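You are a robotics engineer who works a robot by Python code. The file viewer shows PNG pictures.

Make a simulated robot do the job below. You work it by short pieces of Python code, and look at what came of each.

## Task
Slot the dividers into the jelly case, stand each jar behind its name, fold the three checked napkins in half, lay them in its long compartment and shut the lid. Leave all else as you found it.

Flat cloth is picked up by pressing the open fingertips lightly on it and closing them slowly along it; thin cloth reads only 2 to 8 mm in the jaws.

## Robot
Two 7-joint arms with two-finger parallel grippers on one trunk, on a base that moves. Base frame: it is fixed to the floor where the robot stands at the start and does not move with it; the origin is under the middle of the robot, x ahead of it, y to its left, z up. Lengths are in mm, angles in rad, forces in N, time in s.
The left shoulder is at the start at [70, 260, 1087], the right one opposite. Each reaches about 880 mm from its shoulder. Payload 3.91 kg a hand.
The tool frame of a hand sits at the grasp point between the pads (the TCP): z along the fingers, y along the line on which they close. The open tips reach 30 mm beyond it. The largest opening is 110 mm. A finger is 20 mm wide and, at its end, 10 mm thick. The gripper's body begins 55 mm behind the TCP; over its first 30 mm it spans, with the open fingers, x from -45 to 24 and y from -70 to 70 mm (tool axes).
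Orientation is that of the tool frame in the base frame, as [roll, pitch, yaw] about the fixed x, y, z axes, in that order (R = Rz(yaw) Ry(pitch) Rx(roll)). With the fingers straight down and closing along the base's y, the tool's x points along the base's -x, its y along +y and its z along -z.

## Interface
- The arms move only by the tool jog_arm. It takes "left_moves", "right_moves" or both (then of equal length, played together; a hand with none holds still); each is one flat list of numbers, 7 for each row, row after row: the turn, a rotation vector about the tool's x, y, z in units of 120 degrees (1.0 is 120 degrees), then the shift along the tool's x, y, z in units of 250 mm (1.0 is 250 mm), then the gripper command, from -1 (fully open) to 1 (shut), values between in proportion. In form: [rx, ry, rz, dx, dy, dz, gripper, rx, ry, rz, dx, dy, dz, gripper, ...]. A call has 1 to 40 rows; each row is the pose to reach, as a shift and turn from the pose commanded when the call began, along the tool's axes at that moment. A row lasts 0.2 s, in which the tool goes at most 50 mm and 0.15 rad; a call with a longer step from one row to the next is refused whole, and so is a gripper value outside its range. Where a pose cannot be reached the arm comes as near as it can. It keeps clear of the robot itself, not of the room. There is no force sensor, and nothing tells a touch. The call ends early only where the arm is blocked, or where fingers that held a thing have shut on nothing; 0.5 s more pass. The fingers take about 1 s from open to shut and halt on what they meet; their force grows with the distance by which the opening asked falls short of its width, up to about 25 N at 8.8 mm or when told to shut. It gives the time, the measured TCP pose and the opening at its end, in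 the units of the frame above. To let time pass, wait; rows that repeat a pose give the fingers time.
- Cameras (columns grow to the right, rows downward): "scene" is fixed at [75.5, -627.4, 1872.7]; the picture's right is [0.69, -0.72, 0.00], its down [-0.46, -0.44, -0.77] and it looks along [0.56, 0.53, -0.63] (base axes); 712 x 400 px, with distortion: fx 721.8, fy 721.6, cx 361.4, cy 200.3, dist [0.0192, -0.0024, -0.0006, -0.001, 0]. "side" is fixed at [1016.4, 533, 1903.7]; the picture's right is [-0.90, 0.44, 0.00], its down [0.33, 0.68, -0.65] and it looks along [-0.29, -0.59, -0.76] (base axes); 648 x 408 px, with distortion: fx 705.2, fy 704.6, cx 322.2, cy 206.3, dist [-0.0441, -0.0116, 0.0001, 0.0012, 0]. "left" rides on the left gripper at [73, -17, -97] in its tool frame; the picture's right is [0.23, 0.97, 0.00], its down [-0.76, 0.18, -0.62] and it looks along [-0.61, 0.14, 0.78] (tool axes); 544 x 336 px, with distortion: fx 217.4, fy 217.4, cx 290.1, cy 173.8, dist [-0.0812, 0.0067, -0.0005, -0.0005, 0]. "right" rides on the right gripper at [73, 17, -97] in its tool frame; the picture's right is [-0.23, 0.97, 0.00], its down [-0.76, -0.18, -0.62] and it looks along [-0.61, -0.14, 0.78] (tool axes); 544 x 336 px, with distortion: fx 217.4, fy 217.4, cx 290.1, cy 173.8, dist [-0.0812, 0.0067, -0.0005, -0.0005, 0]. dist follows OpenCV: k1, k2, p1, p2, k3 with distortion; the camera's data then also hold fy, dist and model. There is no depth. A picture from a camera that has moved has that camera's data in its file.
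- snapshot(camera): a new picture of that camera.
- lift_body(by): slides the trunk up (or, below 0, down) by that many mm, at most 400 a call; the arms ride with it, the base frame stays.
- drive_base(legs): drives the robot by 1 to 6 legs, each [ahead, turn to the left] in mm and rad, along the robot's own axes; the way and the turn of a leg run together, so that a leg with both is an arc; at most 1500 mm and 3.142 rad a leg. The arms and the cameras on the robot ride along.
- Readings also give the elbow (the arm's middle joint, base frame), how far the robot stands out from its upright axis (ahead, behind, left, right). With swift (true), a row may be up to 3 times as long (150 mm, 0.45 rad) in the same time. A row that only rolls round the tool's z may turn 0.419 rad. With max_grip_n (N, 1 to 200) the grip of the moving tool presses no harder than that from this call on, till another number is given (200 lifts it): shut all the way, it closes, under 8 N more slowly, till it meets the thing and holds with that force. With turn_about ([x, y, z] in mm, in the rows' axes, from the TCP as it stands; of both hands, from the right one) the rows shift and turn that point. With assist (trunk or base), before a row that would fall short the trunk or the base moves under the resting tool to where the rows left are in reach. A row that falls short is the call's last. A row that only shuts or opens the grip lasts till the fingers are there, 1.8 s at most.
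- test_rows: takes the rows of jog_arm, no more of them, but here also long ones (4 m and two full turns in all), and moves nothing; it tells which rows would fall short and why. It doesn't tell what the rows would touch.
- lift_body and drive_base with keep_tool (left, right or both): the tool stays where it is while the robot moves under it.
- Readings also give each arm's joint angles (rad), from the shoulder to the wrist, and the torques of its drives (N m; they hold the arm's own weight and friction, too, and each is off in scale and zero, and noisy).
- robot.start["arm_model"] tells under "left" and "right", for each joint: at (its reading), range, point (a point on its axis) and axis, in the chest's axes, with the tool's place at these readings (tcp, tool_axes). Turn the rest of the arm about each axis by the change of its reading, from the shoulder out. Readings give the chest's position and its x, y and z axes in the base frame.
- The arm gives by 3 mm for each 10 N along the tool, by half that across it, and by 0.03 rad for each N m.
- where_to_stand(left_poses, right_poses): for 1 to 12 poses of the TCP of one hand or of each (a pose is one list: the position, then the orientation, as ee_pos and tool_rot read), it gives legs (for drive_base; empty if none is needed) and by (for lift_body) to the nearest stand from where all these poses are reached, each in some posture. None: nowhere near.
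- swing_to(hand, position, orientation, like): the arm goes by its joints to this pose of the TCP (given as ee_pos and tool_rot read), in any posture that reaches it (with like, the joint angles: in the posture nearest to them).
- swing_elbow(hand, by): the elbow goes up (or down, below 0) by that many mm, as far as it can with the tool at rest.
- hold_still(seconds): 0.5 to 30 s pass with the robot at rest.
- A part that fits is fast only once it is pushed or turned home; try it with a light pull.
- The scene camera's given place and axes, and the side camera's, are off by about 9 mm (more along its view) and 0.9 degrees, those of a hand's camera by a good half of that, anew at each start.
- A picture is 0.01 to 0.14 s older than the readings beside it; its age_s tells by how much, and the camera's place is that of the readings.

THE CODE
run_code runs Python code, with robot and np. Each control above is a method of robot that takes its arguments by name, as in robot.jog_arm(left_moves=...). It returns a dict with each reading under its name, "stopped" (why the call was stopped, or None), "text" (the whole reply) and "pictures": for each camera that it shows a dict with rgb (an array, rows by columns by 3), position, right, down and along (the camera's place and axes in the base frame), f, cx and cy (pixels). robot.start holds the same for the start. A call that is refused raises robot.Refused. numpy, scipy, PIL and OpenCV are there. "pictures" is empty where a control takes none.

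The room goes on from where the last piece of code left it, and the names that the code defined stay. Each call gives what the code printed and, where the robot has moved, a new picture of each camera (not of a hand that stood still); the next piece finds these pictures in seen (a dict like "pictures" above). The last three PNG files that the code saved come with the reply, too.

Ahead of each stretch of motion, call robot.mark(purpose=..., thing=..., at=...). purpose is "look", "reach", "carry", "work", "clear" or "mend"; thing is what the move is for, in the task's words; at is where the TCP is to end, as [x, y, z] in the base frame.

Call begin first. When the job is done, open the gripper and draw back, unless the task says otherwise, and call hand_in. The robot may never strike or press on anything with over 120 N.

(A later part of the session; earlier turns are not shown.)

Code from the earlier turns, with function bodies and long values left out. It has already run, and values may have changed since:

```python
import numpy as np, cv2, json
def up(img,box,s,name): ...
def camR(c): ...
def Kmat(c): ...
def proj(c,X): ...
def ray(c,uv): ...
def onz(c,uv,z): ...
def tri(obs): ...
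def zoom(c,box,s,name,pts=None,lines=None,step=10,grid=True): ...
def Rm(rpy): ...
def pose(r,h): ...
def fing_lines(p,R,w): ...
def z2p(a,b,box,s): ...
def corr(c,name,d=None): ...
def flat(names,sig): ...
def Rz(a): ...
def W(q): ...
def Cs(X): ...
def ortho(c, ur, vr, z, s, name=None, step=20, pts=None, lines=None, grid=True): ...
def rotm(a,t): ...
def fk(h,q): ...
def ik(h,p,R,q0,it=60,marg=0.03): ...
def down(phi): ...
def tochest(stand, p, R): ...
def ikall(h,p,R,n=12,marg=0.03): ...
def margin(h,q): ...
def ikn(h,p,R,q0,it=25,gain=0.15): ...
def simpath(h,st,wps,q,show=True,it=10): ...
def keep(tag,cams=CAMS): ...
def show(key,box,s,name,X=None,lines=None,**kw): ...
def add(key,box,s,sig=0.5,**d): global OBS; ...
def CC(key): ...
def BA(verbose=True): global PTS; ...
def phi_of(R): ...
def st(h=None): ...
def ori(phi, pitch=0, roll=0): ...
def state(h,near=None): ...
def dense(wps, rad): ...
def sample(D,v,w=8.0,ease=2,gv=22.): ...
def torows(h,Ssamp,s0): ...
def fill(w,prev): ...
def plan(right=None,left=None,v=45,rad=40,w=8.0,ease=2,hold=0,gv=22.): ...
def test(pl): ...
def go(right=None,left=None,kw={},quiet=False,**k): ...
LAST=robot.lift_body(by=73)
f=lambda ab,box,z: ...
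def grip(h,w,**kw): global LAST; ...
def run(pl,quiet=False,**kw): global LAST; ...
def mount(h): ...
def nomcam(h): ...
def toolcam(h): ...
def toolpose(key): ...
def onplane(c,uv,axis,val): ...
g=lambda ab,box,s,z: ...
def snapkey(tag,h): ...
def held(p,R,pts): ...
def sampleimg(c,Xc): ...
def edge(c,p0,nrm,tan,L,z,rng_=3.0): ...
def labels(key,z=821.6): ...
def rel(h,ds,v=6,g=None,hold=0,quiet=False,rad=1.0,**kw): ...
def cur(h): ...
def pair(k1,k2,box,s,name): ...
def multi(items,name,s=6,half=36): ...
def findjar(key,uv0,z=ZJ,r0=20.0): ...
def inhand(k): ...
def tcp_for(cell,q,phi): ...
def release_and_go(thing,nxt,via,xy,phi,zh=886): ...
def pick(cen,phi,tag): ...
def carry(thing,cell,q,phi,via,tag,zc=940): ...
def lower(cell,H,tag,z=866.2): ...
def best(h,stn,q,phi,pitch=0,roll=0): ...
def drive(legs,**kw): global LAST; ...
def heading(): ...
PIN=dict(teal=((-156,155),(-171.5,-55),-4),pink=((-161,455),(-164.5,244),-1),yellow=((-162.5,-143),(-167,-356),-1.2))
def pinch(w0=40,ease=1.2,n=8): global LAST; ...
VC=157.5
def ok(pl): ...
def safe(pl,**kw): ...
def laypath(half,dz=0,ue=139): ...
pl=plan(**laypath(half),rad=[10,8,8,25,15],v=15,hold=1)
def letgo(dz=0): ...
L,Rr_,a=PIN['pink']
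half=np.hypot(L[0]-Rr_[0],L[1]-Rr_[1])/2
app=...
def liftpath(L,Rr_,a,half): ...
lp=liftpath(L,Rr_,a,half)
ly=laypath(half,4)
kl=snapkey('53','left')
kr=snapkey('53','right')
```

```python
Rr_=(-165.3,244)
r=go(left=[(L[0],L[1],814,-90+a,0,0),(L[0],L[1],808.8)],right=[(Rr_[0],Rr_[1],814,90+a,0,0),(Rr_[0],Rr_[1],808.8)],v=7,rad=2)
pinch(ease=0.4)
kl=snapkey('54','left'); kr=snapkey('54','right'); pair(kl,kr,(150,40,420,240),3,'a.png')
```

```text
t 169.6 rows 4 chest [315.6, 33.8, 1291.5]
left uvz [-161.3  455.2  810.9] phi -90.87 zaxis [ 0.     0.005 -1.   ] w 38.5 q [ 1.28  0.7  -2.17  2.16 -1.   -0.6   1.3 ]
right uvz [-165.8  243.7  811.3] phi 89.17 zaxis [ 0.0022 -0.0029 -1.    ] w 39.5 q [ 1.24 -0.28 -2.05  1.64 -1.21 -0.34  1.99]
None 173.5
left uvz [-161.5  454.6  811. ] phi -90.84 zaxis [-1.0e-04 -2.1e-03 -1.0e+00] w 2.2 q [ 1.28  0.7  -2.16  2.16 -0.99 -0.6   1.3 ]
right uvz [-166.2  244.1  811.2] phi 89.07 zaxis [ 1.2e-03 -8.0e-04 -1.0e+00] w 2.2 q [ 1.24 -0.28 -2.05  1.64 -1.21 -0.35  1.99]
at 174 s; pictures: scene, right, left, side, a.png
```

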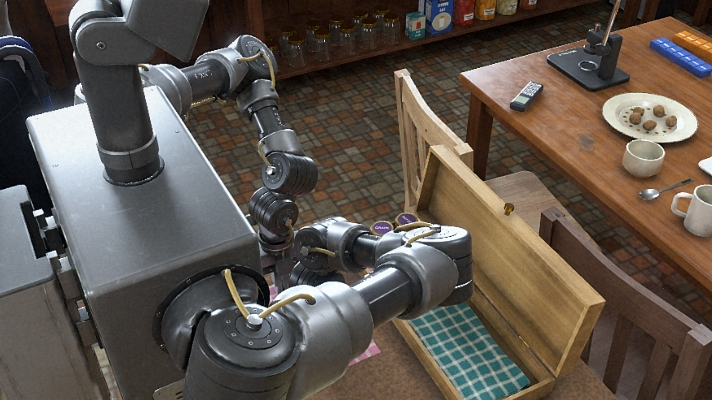

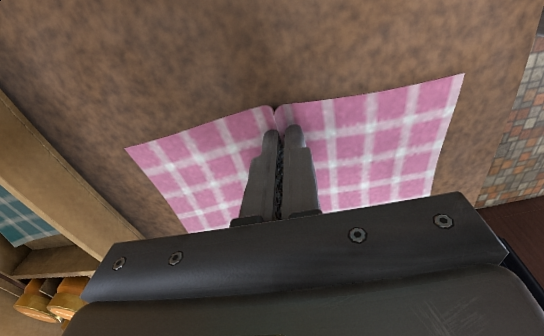

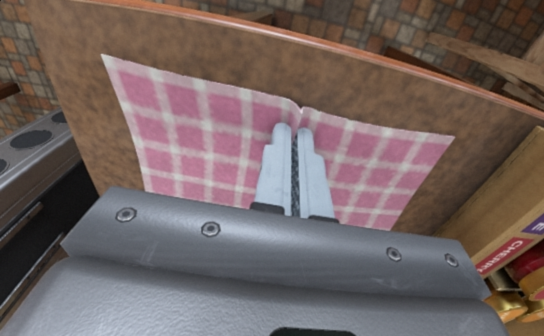

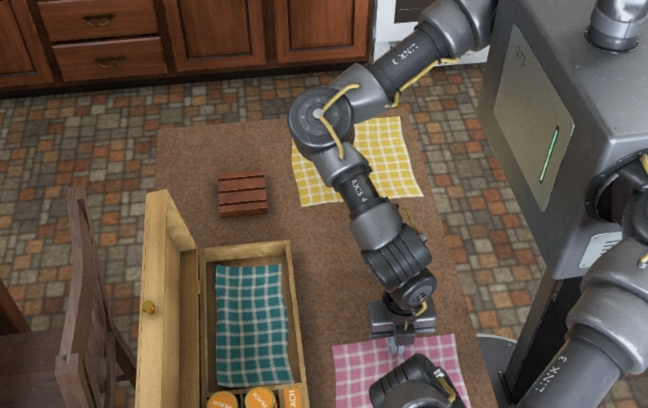

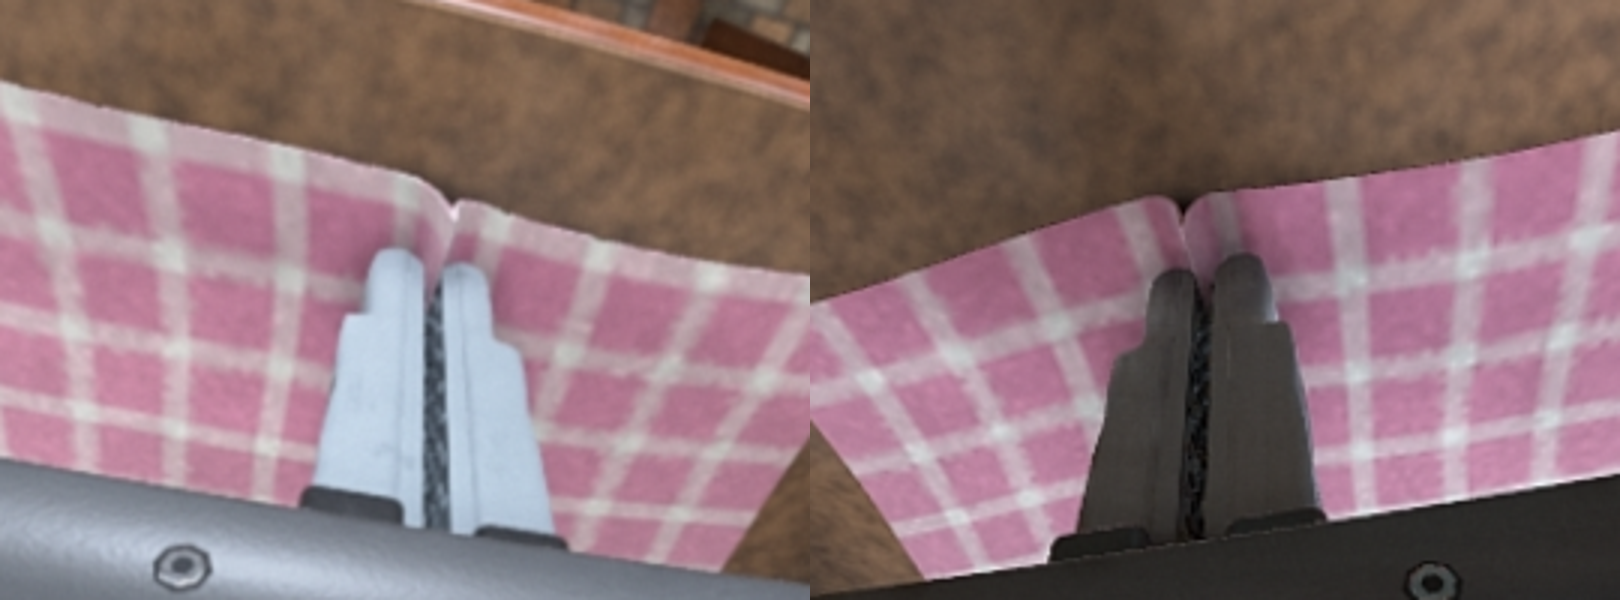

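```python
robot.mark(purpose="work",thing="pink napkin",at=list(W((-50,VC-half,955))))
sl=state('left',-90); sr=state('right',90); half=np.hypot(*(sl[:2]-sr[:2]))/2
lp=liftpath(sl,sr,a,half)
r=safe(plan(**lp,rad=[10,22],v=22,hold=2))
kl=snapkey('55','left'); kr=snapkey('55','right'); pair(kl,kr,(150,0,420,240),3,'a.png')
```

```text
20 rows: every row is in reach
t 177.6 rows 20 chest [316.5, 33.9, 1290.0]
left uvz [-49.7 263.2 953.4] phi -89.86 zaxis [ 0.0051 -0.0026 -1.    ] w 2.2 q [ 1.65  0.17 -1.96  2.   -1.2  -0.09  1.77]
right uvz [-49.8  52.1 953.5] phi 90.1 zaxis [ 0.      0.0018 -1.    ] w 2.2 q [ 1.67  0.3  -2.    2.1  -1.17 -0.12  1.8 ]
at 178 s; pictures: scene, right, left, side, a.png
```

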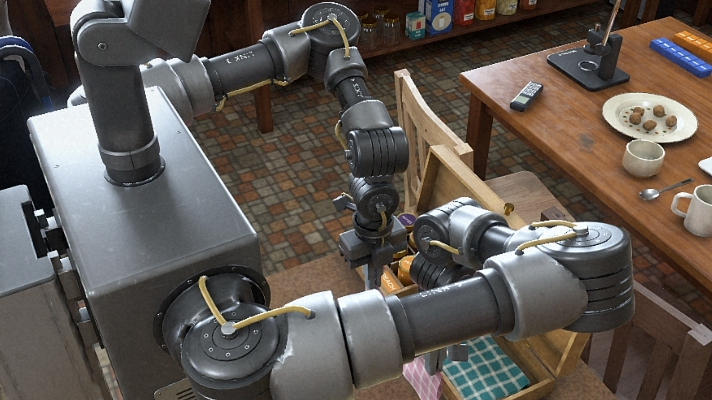

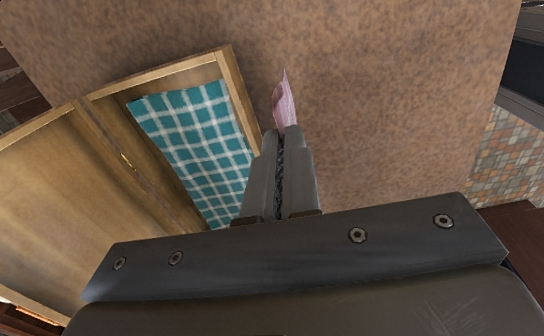

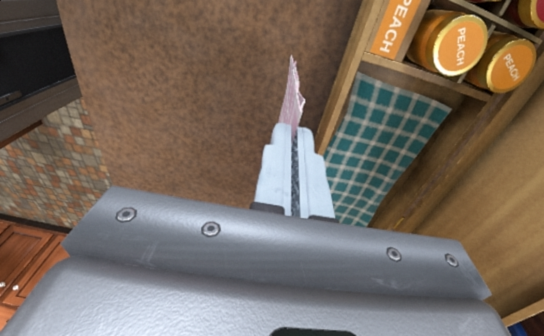

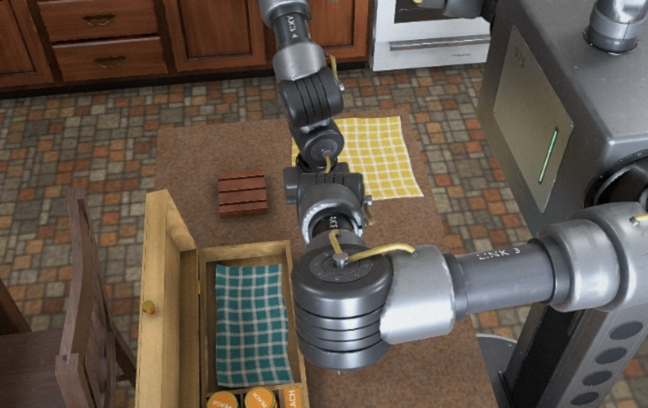

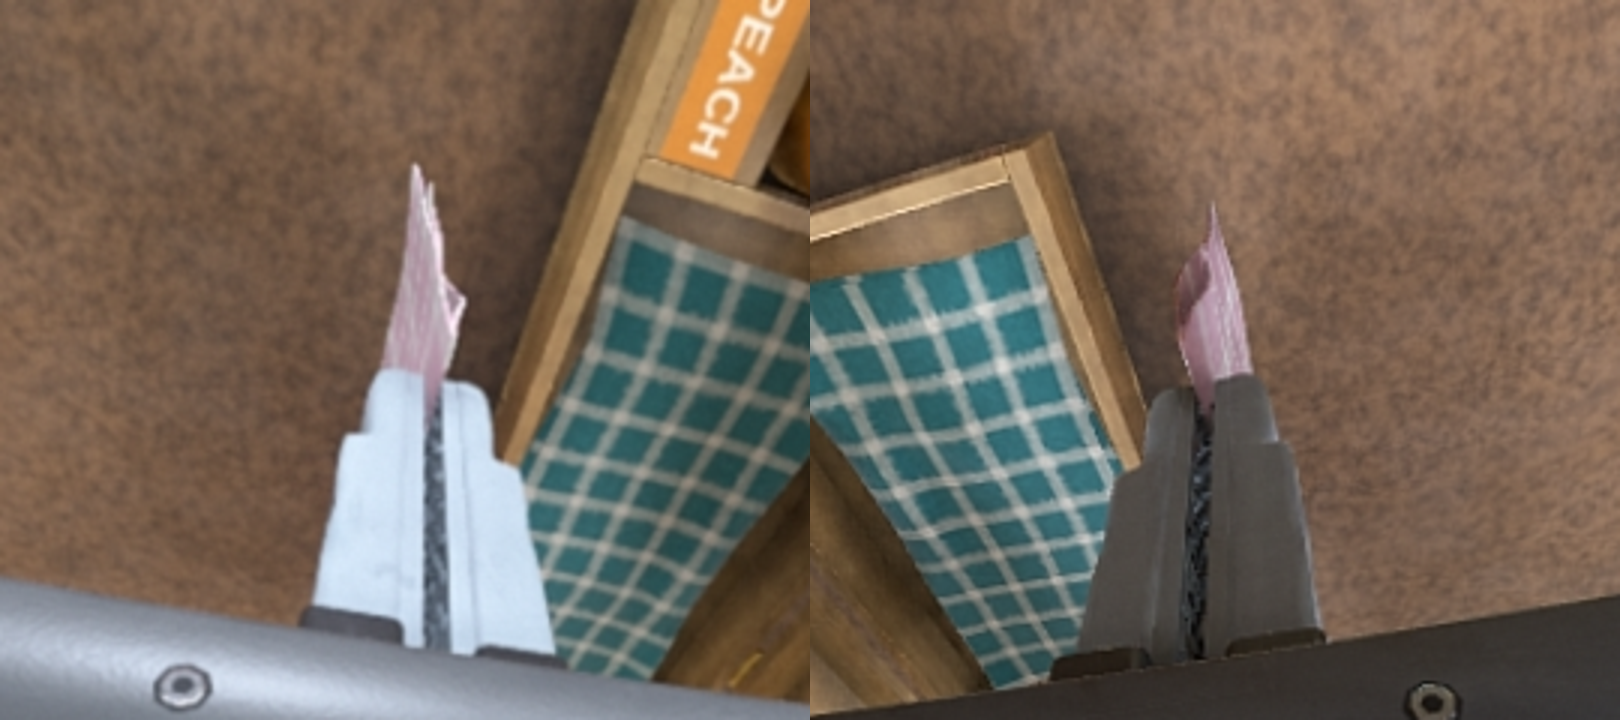

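```python
def laypath(half,dz=0,ue=139,dze=None,du=0):
    dze=dz if dze is None else dze
    P_=[(8+du,966),(17+du,940+dz),(26+du,924+dz),(76+du,882+dz),(121+du,843+(dz+dze)/2),(ue,820+dze)]
    return dict(left=[(u,VC+half,z,-90,0,0) for u,z in P_],right=[(u,VC-half,z,90,0,0) for u,z in P_])
VC=158.3
robot.mark(purpose="carry",thing="pink napkin",at=list(W((140,VC-half,826))))
r=safe(plan(**laypath(half,3,140,6,2),rad=[10,8,8,25,15],v=15,hold=1))
kl=snapkey('56','left'); kr=snapkey('56','right'); pair(kl,kr,(80,0,480,240),2,'a.png')
```

```text
20 rows: every row is in reach
t 182.6 rows 20 chest [316.5, 33.9, 1290.6]
left uvz [139.6 262.9 824.7] phi -89.94 zaxis [-0.0035  0.0014 -1.    ] w 2.2 q [ 1.39 -0.11 -2.2   0.78 -0.99  0.28  1.  ]
right uvz [141.   53.2 826.2] phi 90.1 zaxis [ 0.0052 -0.0017 -1.    ] w 2.2 q [ 1.42  0.08 -2.17  1.   -0.97  0.17  1.06]
at 183 s; pictures: scene, right, left, side, a.png
```

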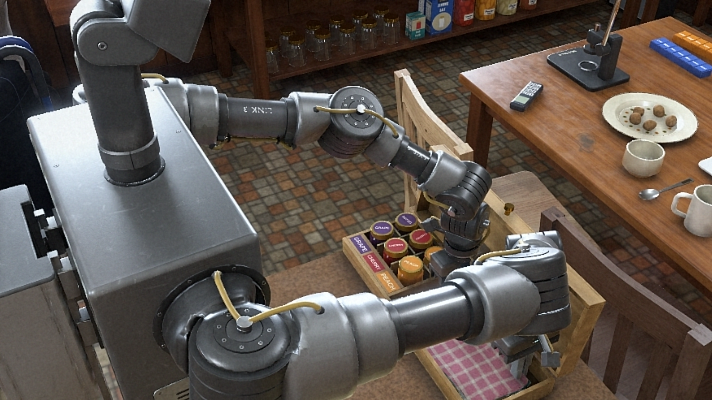

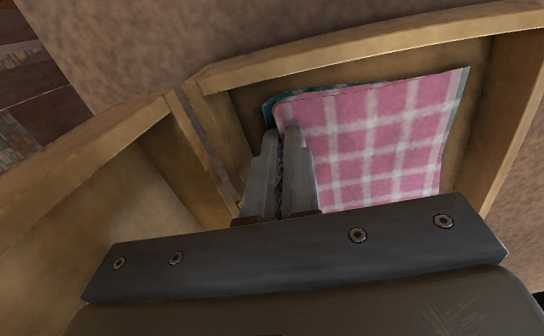

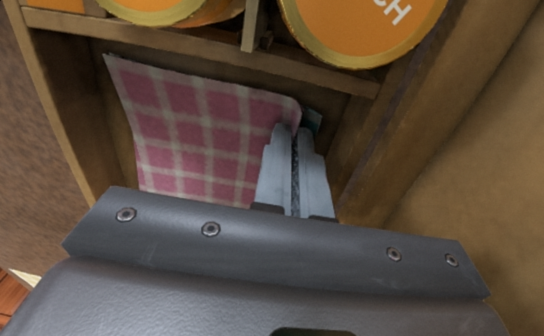

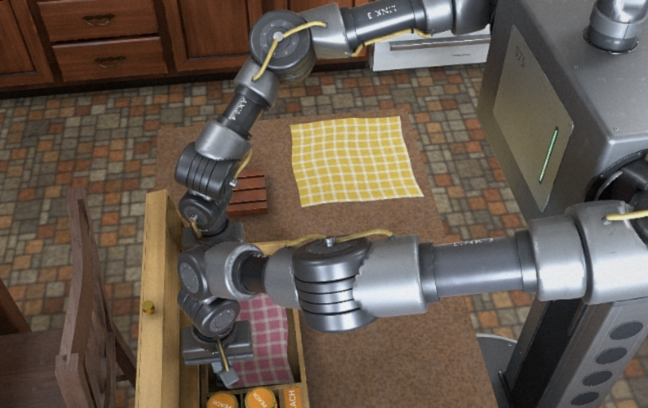

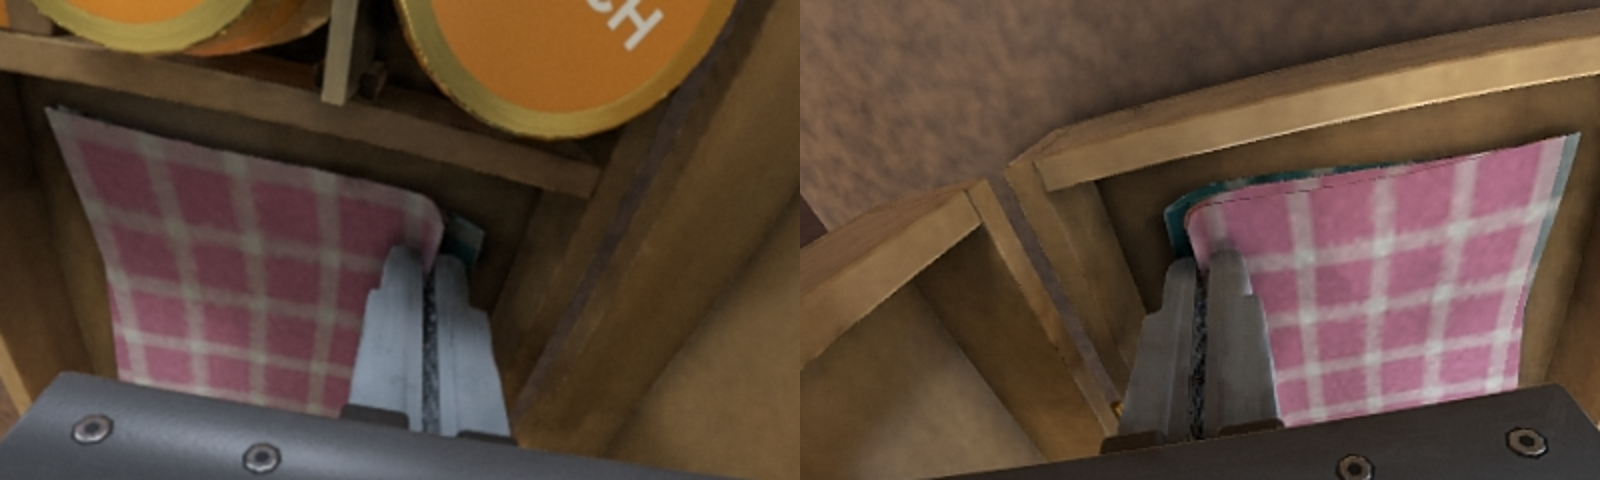

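```python
robot.mark(purpose="clear",thing="pink napkin",at=list(W((116,53,901))))
r=letgo()
kl=snapkey('57','left'); kr=snapkey('57','right'); pair(kl,kr,(80,0,480,240),2,'a.png')
L,Rr_,a=PIN['yellow']
robot.mark(purpose="reach",thing="yellow napkin",at=list(W((*Rr_,810))))
r=drive([[0,float(np.radians(-42-heading()))]])
app=dict(left=[(L[0]+20,L[1],890,-90+a-4,0,0,40),(L[0],L[1],850,-90+a,0,0,40),(L[0],L[1],822,-90+a,0,0,40)],right=[(Rr_[0]+3,Rr_[1]+3,890,90+a-4,0,0,40),(Rr_[0],Rr_[1],850,90+a,0,0,40),(Rr_[0],Rr_[1],822,90+a,0,0,40)])
ok(plan(**app,rad=[40,15],v=40))
```

```text
9 rows: every row is in reach
t 184.8 rows 9 chest [316.8, 33.6, 1290.2]
left uvz [115.2 263.1 900. ] phi -90.42 zaxis [-0.0013  0.0015 -1.    ] w 29.2 q [ 1.54  0.03 -2.06  1.16 -1.11  0.16  1.14]
right uvz [116.   51.9 901.3] phi 90.09 zaxis [ 0.0016 -0.001  -1.    ] w 28.7 q [ 1.58  0.18 -2.09  1.33 -1.06  0.12  1.21]
base [-464.   169.1 1290.2] -42.0 None []
left uvz [  17.7 -164.9  900.1] phi -134.42 zaxis [-8.e-04  3.e-03 -1.e+00] w 29.2 q [ 1.54  0.03 -2.06  1.16 -1.11  0.16  1.14]
right uvz [-128.3 -317.   901. ] phi 45.62 zaxis [-0.0023 -0.0017 -1.    ] w 28.7 q [ 1.57  0.18 -2.09  1.33 -1.07  0.12  1.22]
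9 rows: every row is in reach
at 188 s; pictures: scene, right, left, side, a.png
```

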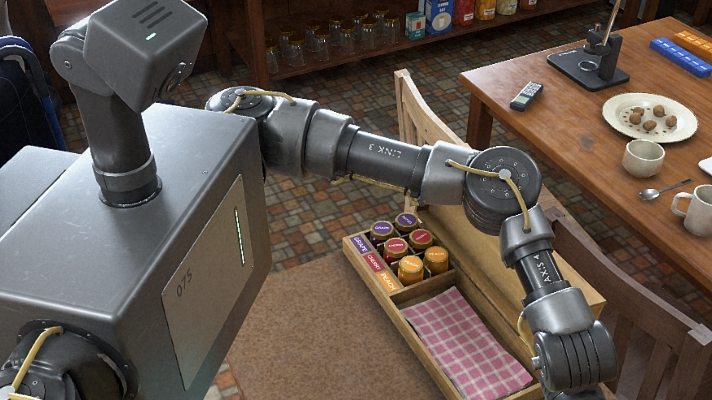

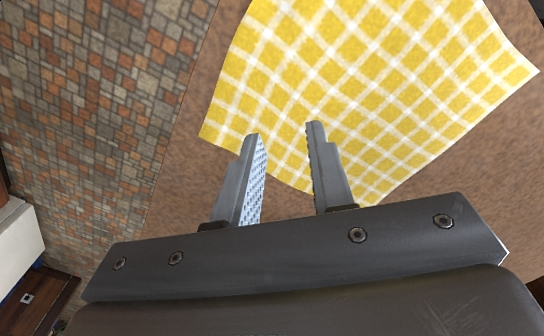

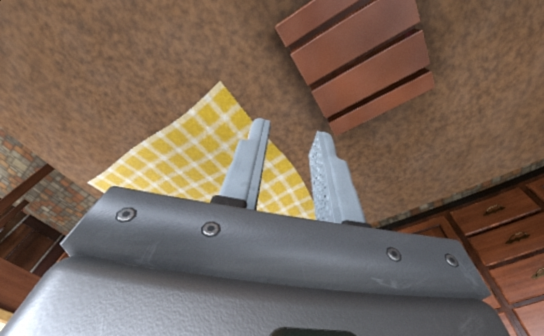

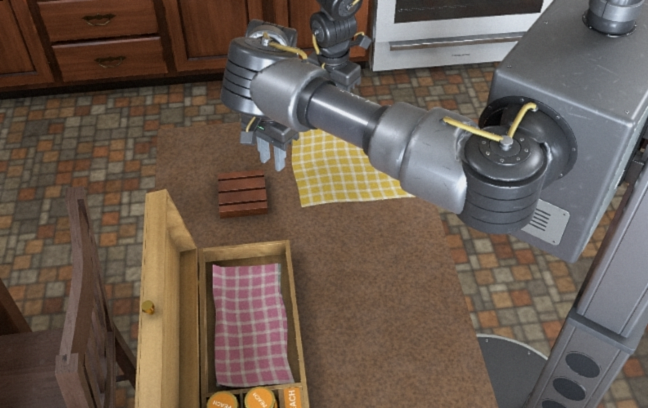

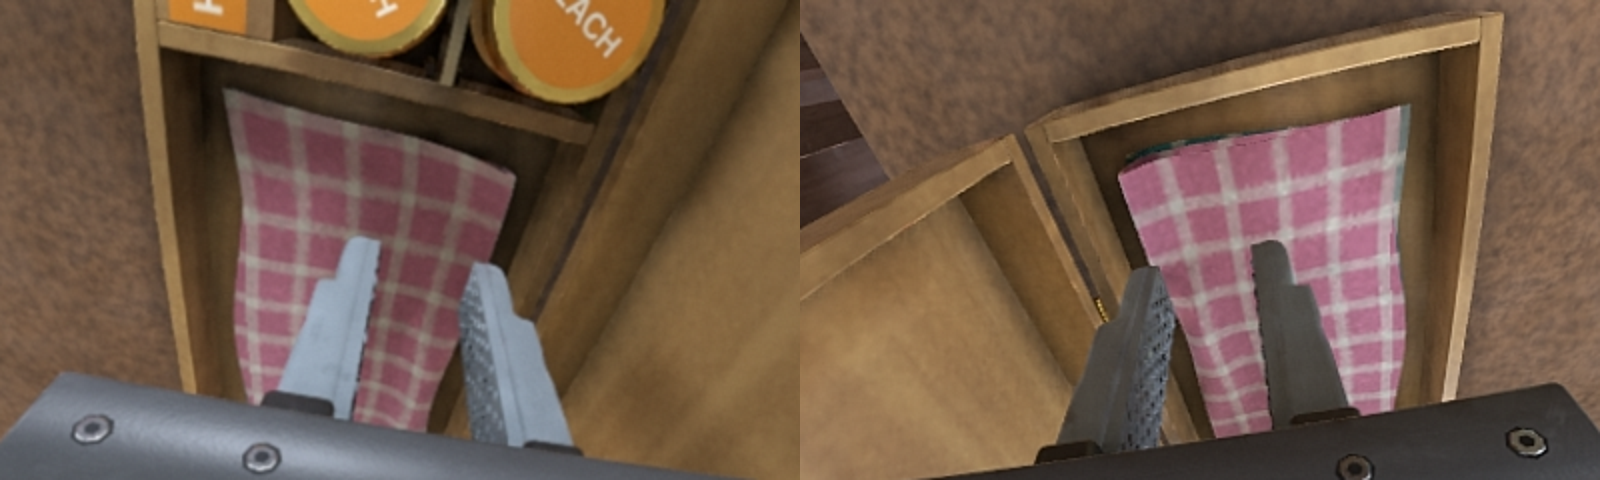

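```python
def pairpose(c,ang,half,z):
    d=np.array([-np.sin(np.radians(ang)),np.cos(np.radians(ang))])*half
    return (c[0]+d[0],c[1]+d[1],z,-90+ang,0,0),(c[0]-d[0],c[1]-d[1],z,90+ang,0,0)
def yellowlift(sl,sr):
    c0=(np.array(sl[:2])+np.array(sr[:2]))/2; half=np.hypot(sl[0]-sr[0],sl[1]-sr[1])/2; a0=np.degrees(np.arctan2(-(sl[0]-sr[0]),sl[1]-sr[1]))
    b=Cs(LAST['chest position'])[:2]; dh=heading()-2
    c1=b+Rz(np.radians(dh))[:2,:2]@(np.array([-60,VC])-b)
    W_=[pairpose(c0,a0,half,895),pairpose(c0,a0,half,945)]+[pairpose(c0+(c1-c0)*t,a0+(dh-a0)*t,half,955) for t in(.33,.66,1)]
    return dict(left=[w[0] for w in W_],right=[w[1] for w in W_]),half
lp,half=yellowlift(L,Rr_)
ok(plan(left=app['left']+[(L[0],L[1],809)]+lp['left'],right=app['right']+[(Rr_[0],Rr_[1],809)]+lp['right'],rad=8,v=30))
r=safe(plan(**app,rad=[40,15],v=40))
kl=snapkey('58','left'); kr=snapkey('58','right')
ortho(CC(kl),(-220,-100),(-200,-100),780,5,'a.png',step=10,pts=[L]); ortho(CC(kr),(-220,-100),(-400,-300),780,5,'b.png',step=10,pts=[Rr_])
```

```text
21 rows: every row is in reach
9 rows: every row is in reach
t 190.0 rows 9 chest [316.5, 33.6, 1289.7]
left uvz [-162.2 -143.   821.9] phi -91.15 zaxis [-0.0011  0.0048 -1.    ] w 41.0 q [ 1.31 -0.13 -1.97  1.39 -1.17 -0.18  2.25]
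right uvz [-166.8 -355.6  821.6] phi 88.7 zaxis [-3.1e-03  3.0e-04 -1.0e+00] w 39.7 q [ 1.46  0.24 -2.22  1.24 -0.89  0.1   0.37]
at 190 s; pictures: scene, right, left, side, a.png, b.png
```

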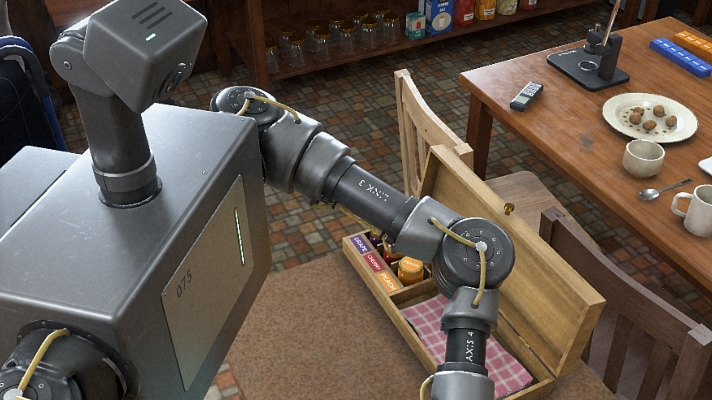

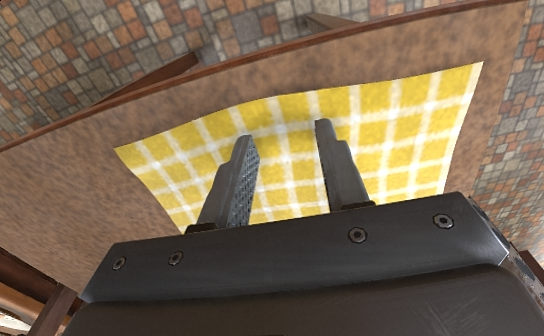

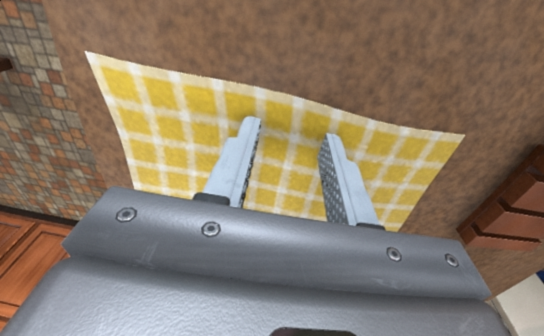

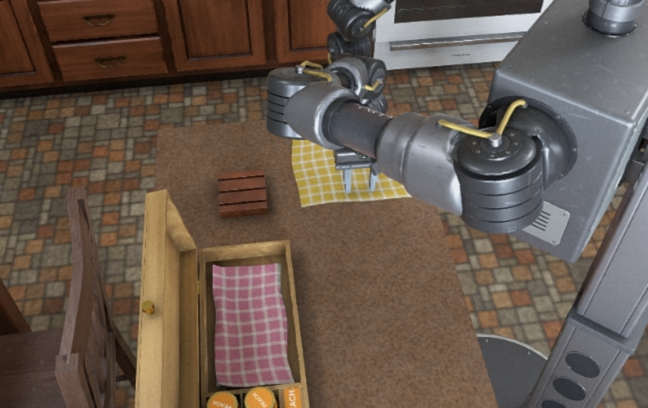

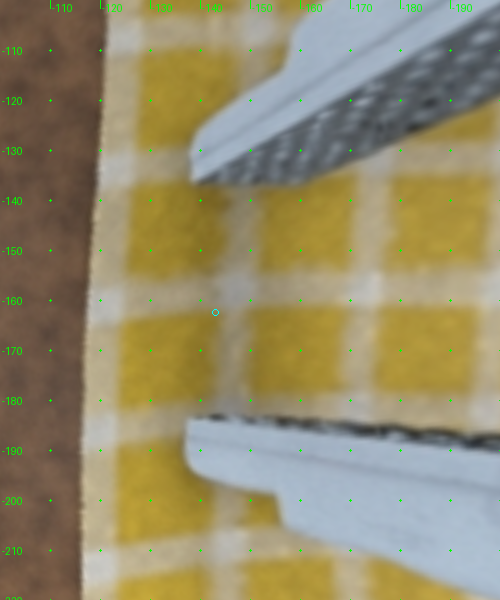

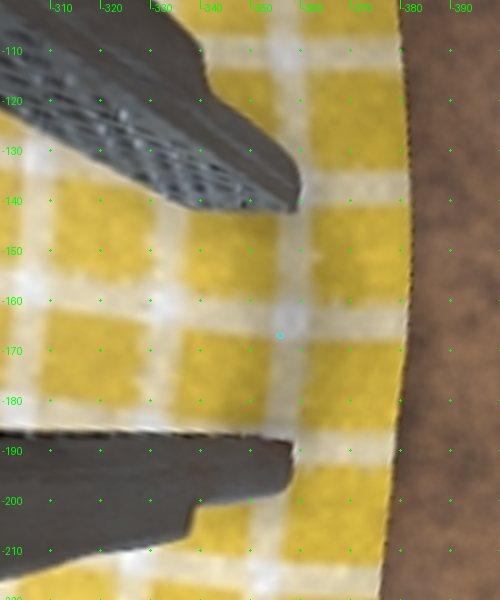

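```python
L=(-162,-143.5); Rr_=(-167.2,-355.3)
r=go(left=[(L[0],L[1],814,-90+a,0,0),(L[0],L[1],808.8)],right=[(Rr_[0],Rr_[1],814,90+a,0,0),(Rr_[0],Rr_[1],808.8)],v=7,rad=2)
pinch(ease=0.4)
kl=snapkey('59','left'); kr=snapkey('59','right'); pair(kl,kr,(150,40,420,240),3,'a.png')
```

```text
t 191.4 rows 4 chest [316.1, 34.7, 1289.8]
left uvz [-162.5 -143.3  810.9] phi -91.24 zaxis [ 5.0e-04 -7.2e-03 -1.0e+00] w 38.5 q [ 1.29 -0.13 -1.98  1.36 -1.14 -0.2   2.22]
right uvz [-167.  -355.   811.1] phi 89.11 zaxis [ 0.0037 -0.0061 -1.    ] w 39.6 q [ 1.44  0.23 -2.23  1.22 -0.88  0.09  0.35]
None 195.8
left uvz [-162.6 -143.7  811.1] phi -91.23 zaxis [-3.0e-04 -7.4e-03 -1.0e+00] w 2.2 q [ 1.29 -0.13 -1.98  1.36 -1.15 -0.2   2.22]
right uvz [-166.5 -355.1  811.4] phi 88.99 zaxis [ 1.200e-02  4.000e-04 -9.999e-01] w 2.2 q [ 1.44  0.24 -2.22  1.22 -0.87  0.09  0.35]
at 196 s; pictures: scene, right, left, side, a.png
```

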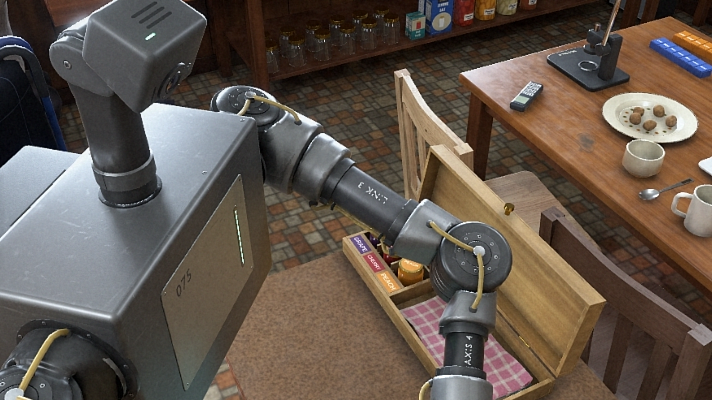

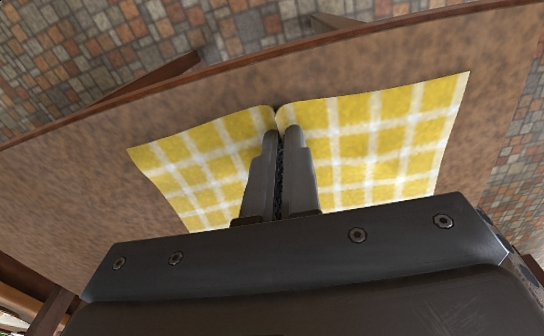

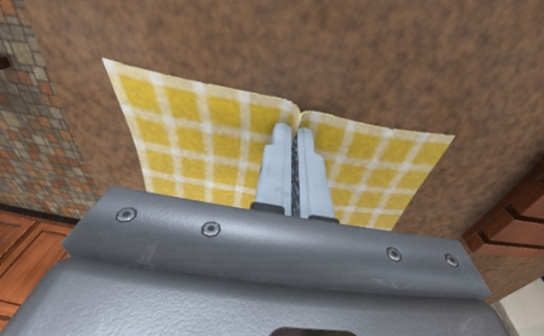

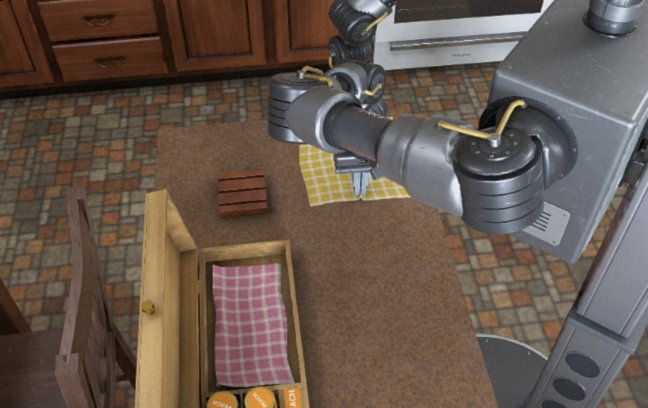

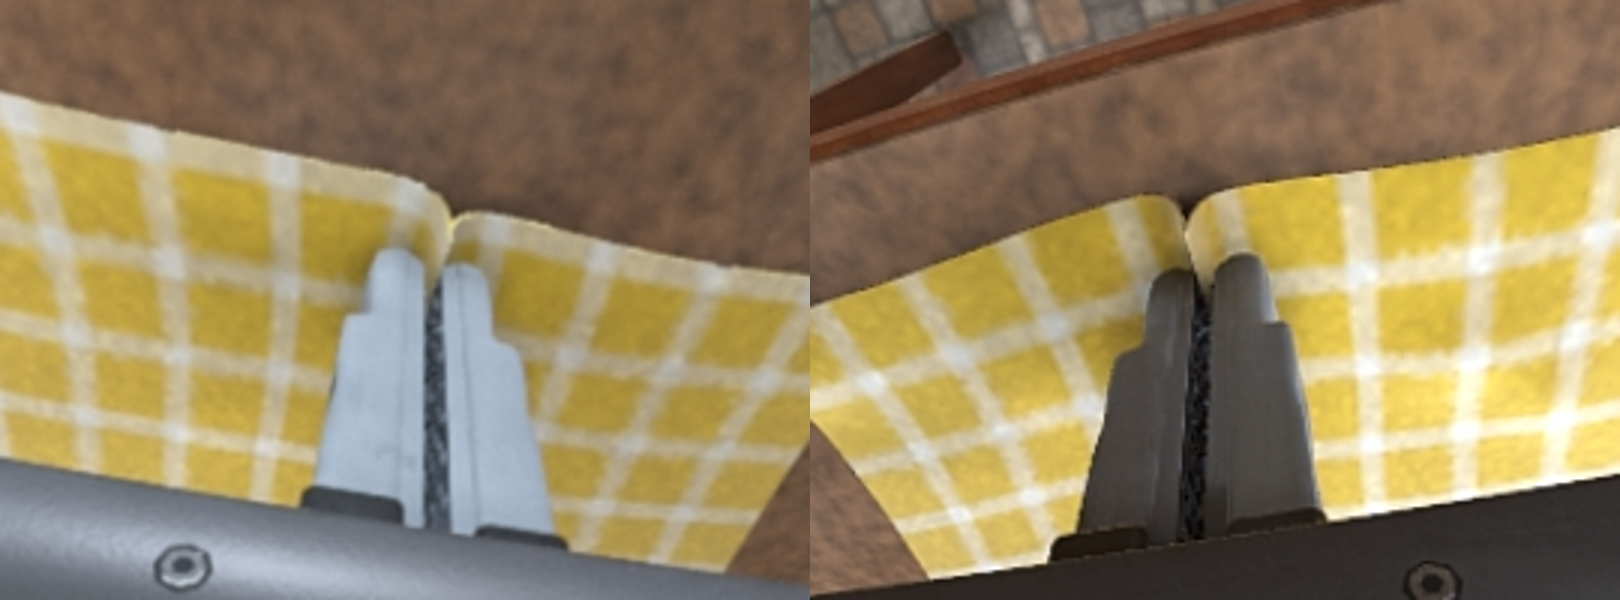

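```python
robot.mark(purpose="work",thing="yellow napkin",at=list(W((-260,-200,955))))
sl=state('left',-90); sr=state('right',90)
sl2=sl.copy(); sr2=sr.copy()
lp,half=yellowlift(sl,sr)
pl=plan(**lp,rad=[10,22,30,30],v=22,hold=1)
for h in pl:
    S_,s0=pl[h]; s0=s0.copy(); s0[4:6]*=0.4; pl[h]=(S_,s0)
r=safe(pl)
print('span',np.linalg.norm(state('left')[:3]-state('right')[:3]),2*half)
assert 1.5<LAST['left_gripper_width']<4 and 1.5<LAST['right_gripper_width']<4
robot.mark(purpose="carry",thing="yellow napkin",at=list(W((140,VC-half,830))))
r=drive([[0,float(np.radians(2-heading()))]])
kl=snapkey('60','left'); kr=snapkey('60','right'); pair(kl,kr,(150,0,420,240),3,'a.png')
```

```text
18 rows: every row is in reach
t 199.8 rows 18 chest [316.6, 33.7, 1288.7]
left uvz [-107.6  -42.6  953. ] phi -133.84 zaxis [-0.0019 -0.0039 -1.    ] w 2.2 q [ 1.69  0.15 -2.02  2.04 -1.13 -0.09  1.81]
right uvz [-254.8 -195.5  953.6] phi 45.98 zaxis [-0.0062  0.0016 -1.    ] w 2.2 q [ 1.66  0.3  -1.98  2.14 -1.2  -0.13  1.83]
span 212.2179540001269 211.4706835473891
base [-463.5  168.8 1288.7] 0.5 None []
left uvz [-57.9 253.5 952.9] phi -91.38 zaxis [ 0.0017 -0.0037 -1.    ] w 2.2 q [ 1.69  0.15 -2.02  2.04 -1.13 -0.09  1.81]
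right uvz [-62.8  41.3 952.7] phi 88.46 zaxis [-0.0049 -0.0031 -1.    ] w 2.2 q [ 1.66  0.3  -1.98  2.13 -1.2  -0.13  1.83]
at 203 s; pictures: scene, right, left, side, a.png
```

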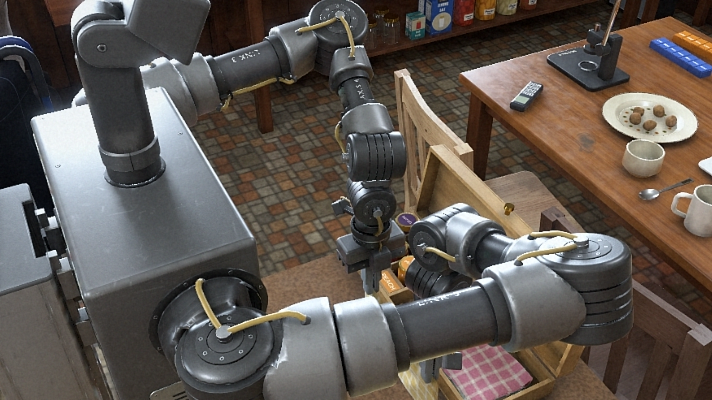

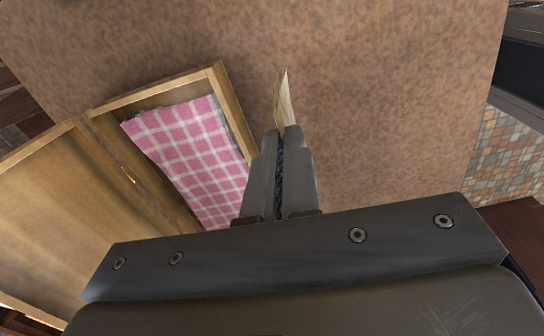

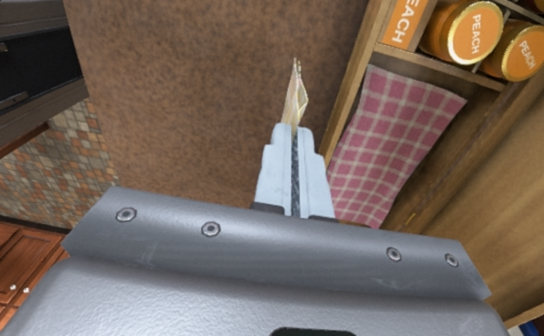

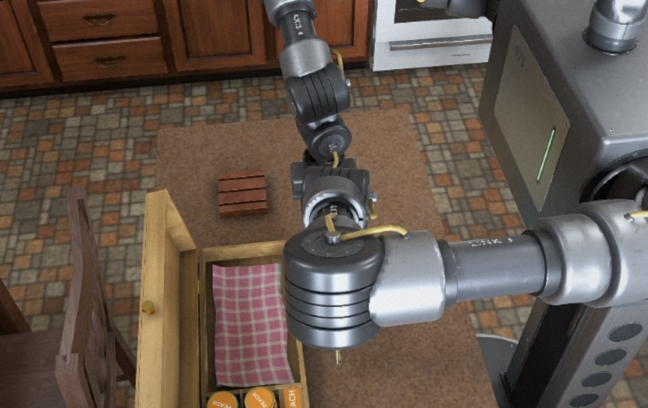

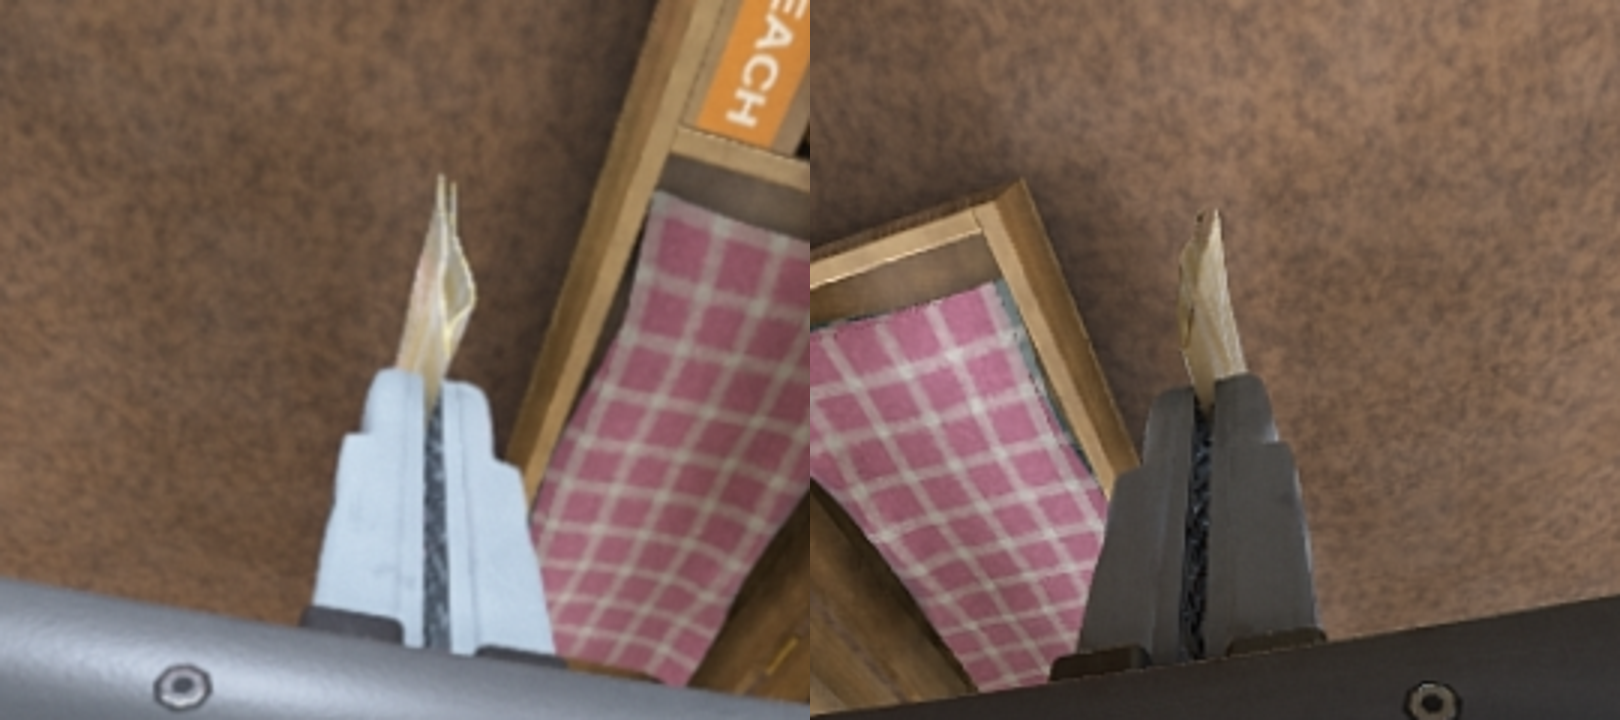

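```python
ly=laypath(half,6,140,11,2)
ly['left'].insert(0,(-28,VC+half,960,-90,0,0)); ly['right'].insert(0,(-28,VC-half,960,90,0,0))
r=safe(plan(**ly,rad=[12,10,8,8,25,15],v=15,hold=1))
kl=snapkey('61','left'); kr=snapkey('61','right'); pair(kl,kr,(80,0,480,240),2,'a.png')
```

```text
21 rows: every row is in reach
t 208.1 rows 21 chest [316.9, 33.8, 1289.6]
left uvz [140.3 264.5 830.9] phi -90.22 zaxis [ 4.0e-04 -3.9e-03 -1.0e+00] w 2.2 q [ 1.42 -0.04 -2.19  0.89 -0.98  0.24  1.04]
right uvz [139.6  52.8 831. ] phi 89.89 zaxis [ 5.1e-03  1.0e-04 -1.0e+00] w 2.2 q [ 1.43  0.05 -2.16  0.98 -0.98  0.18  1.04]
at 208 s; pictures: scene, right, left, side, a.png
```

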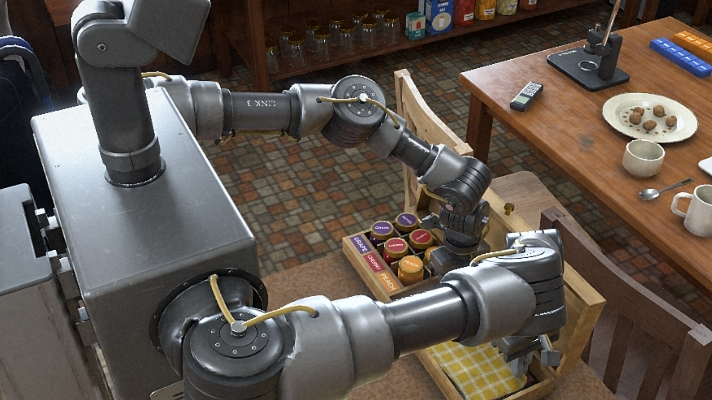

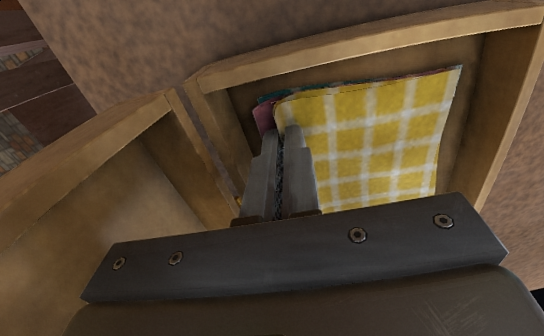

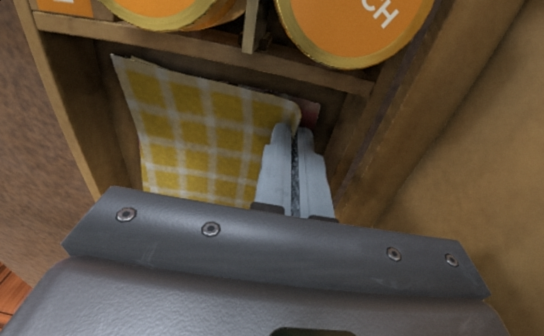

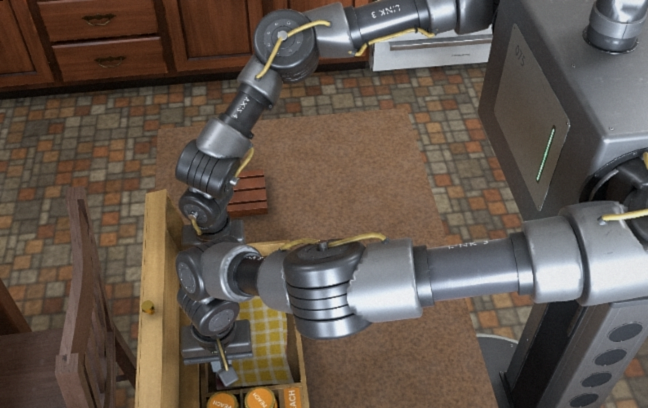

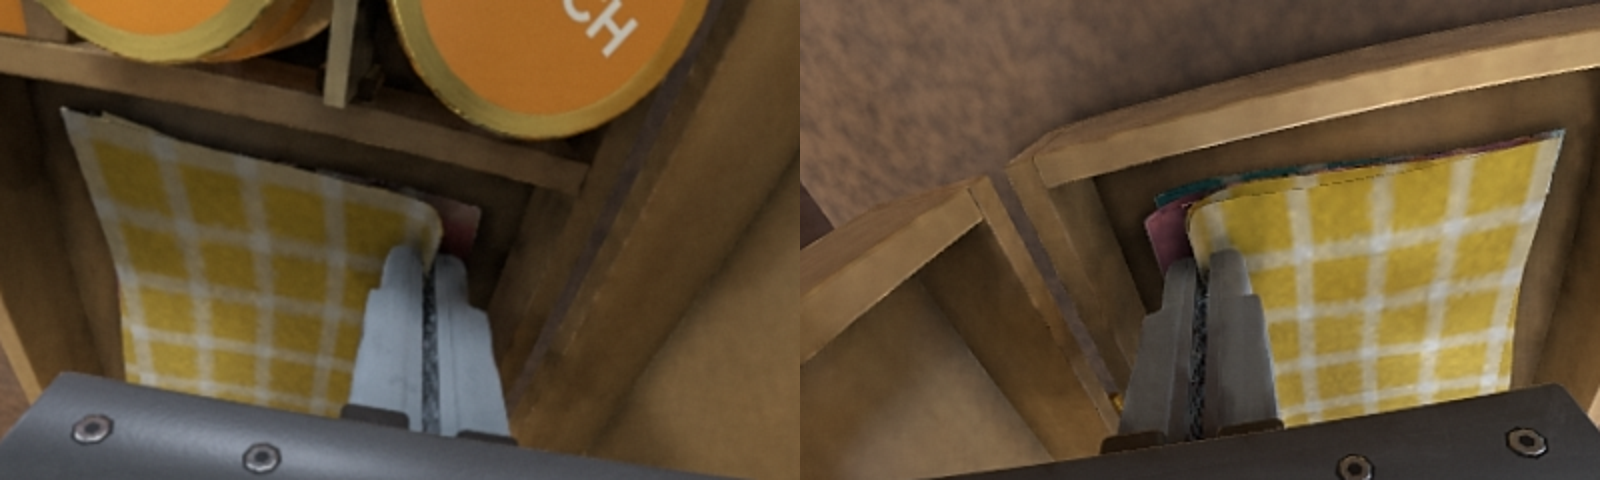

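```python
robot.mark(purpose="clear",thing="yellow napkin",at=list(W((115,53,906))))
r=letgo()
kl=snapkey('62','left'); kr=snapkey('62','right'); pair(kl,kr,(80,0,480,240),2,'a.png')
HG=np.array([180.3,821.5])
def lidpt(al,a_,b_):
    t=np.radians(al); A=np.array([-np.cos(t),np.sin(t)]); B=np.array([np.sin(t),np.cos(t)]); return HG+a_*A+b_*B
def lidpose(al,p,back=0,KA=192,KB=17,v=252.5,w=None,reach=22):
    K=lidpt(al,KA,KB); z=np.array([np.sin(np.radians(p)),-np.cos(np.radians(p))]); T=K-(reach+back)*z
    return (T[0],v,T[1],-180,p,0,w)
def knoblines(al=100):
    out=[]
    for a_,r_ in((196,8),(188,8),(178,4)):
        out.append(W([(lambda q:(q[0],252.5+r_*np.cos(t),q[1]))(lidpt(al,a_,17+r_*np.sin(t))) for t in np.linspace(0,2*np.pi,25)]))
    out.append(W([(lidpt(al,a_,b_)[0],v_,lidpt(al,a_,b_)[1]) for a_,b_,v_ in[(178,0,0),(178,0,505),(178,38,505),(178,38,0),(178,0,0)]]))
    return out
show(('0','scene'),(490,192,530,228),20,'b.png',lines=knoblines(),grid=False)
show(('46','left'),(222,150,262,186),20,'c.png',lines=knoblines(),grid=False)
appL=[(60,262,985,-110,0,0,34),(100,255,1075,-160,8,0,38),lidpose(100,15,45,w=38),lidpose(100,15,0)]
arc=[lidpose(al,15+50*(100-al)/100) for al in np.linspace(100,0,21)[1:]]
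ok(plan(left=appL+arc,rad=5,v=30))
```

```text
9 rows: every row is in reach
t 210.3 rows 9 chest [316.8, 33.5, 1289.5]
left uvz [115.  264.1 905.9] phi -89.53 zaxis [-0.002   0.0061 -1.    ] w 29.2 q [ 1.56  0.07 -2.06  1.23 -1.11  0.15  1.19]
right uvz [115.8  52.3 906.8] phi 89.9 zaxis [-0.0039  0.0021 -1.    ] w 29.5 q [ 1.57  0.16 -2.05  1.29 -1.11  0.13  1.18]
29 rows: left hand would fall short: row 25, 26, 27, 28, 29 (row 25: joint 2, 3, 5 at its end (1 is at the shoulder); short by 18.0 mm and 0.052 rad; another posture of the arm reaches the last pose; with assist the robot looks for a place from which the rows are in reach)
at 210 s; pictures: scene, right, left, side, a.png, b.png, c.png
```

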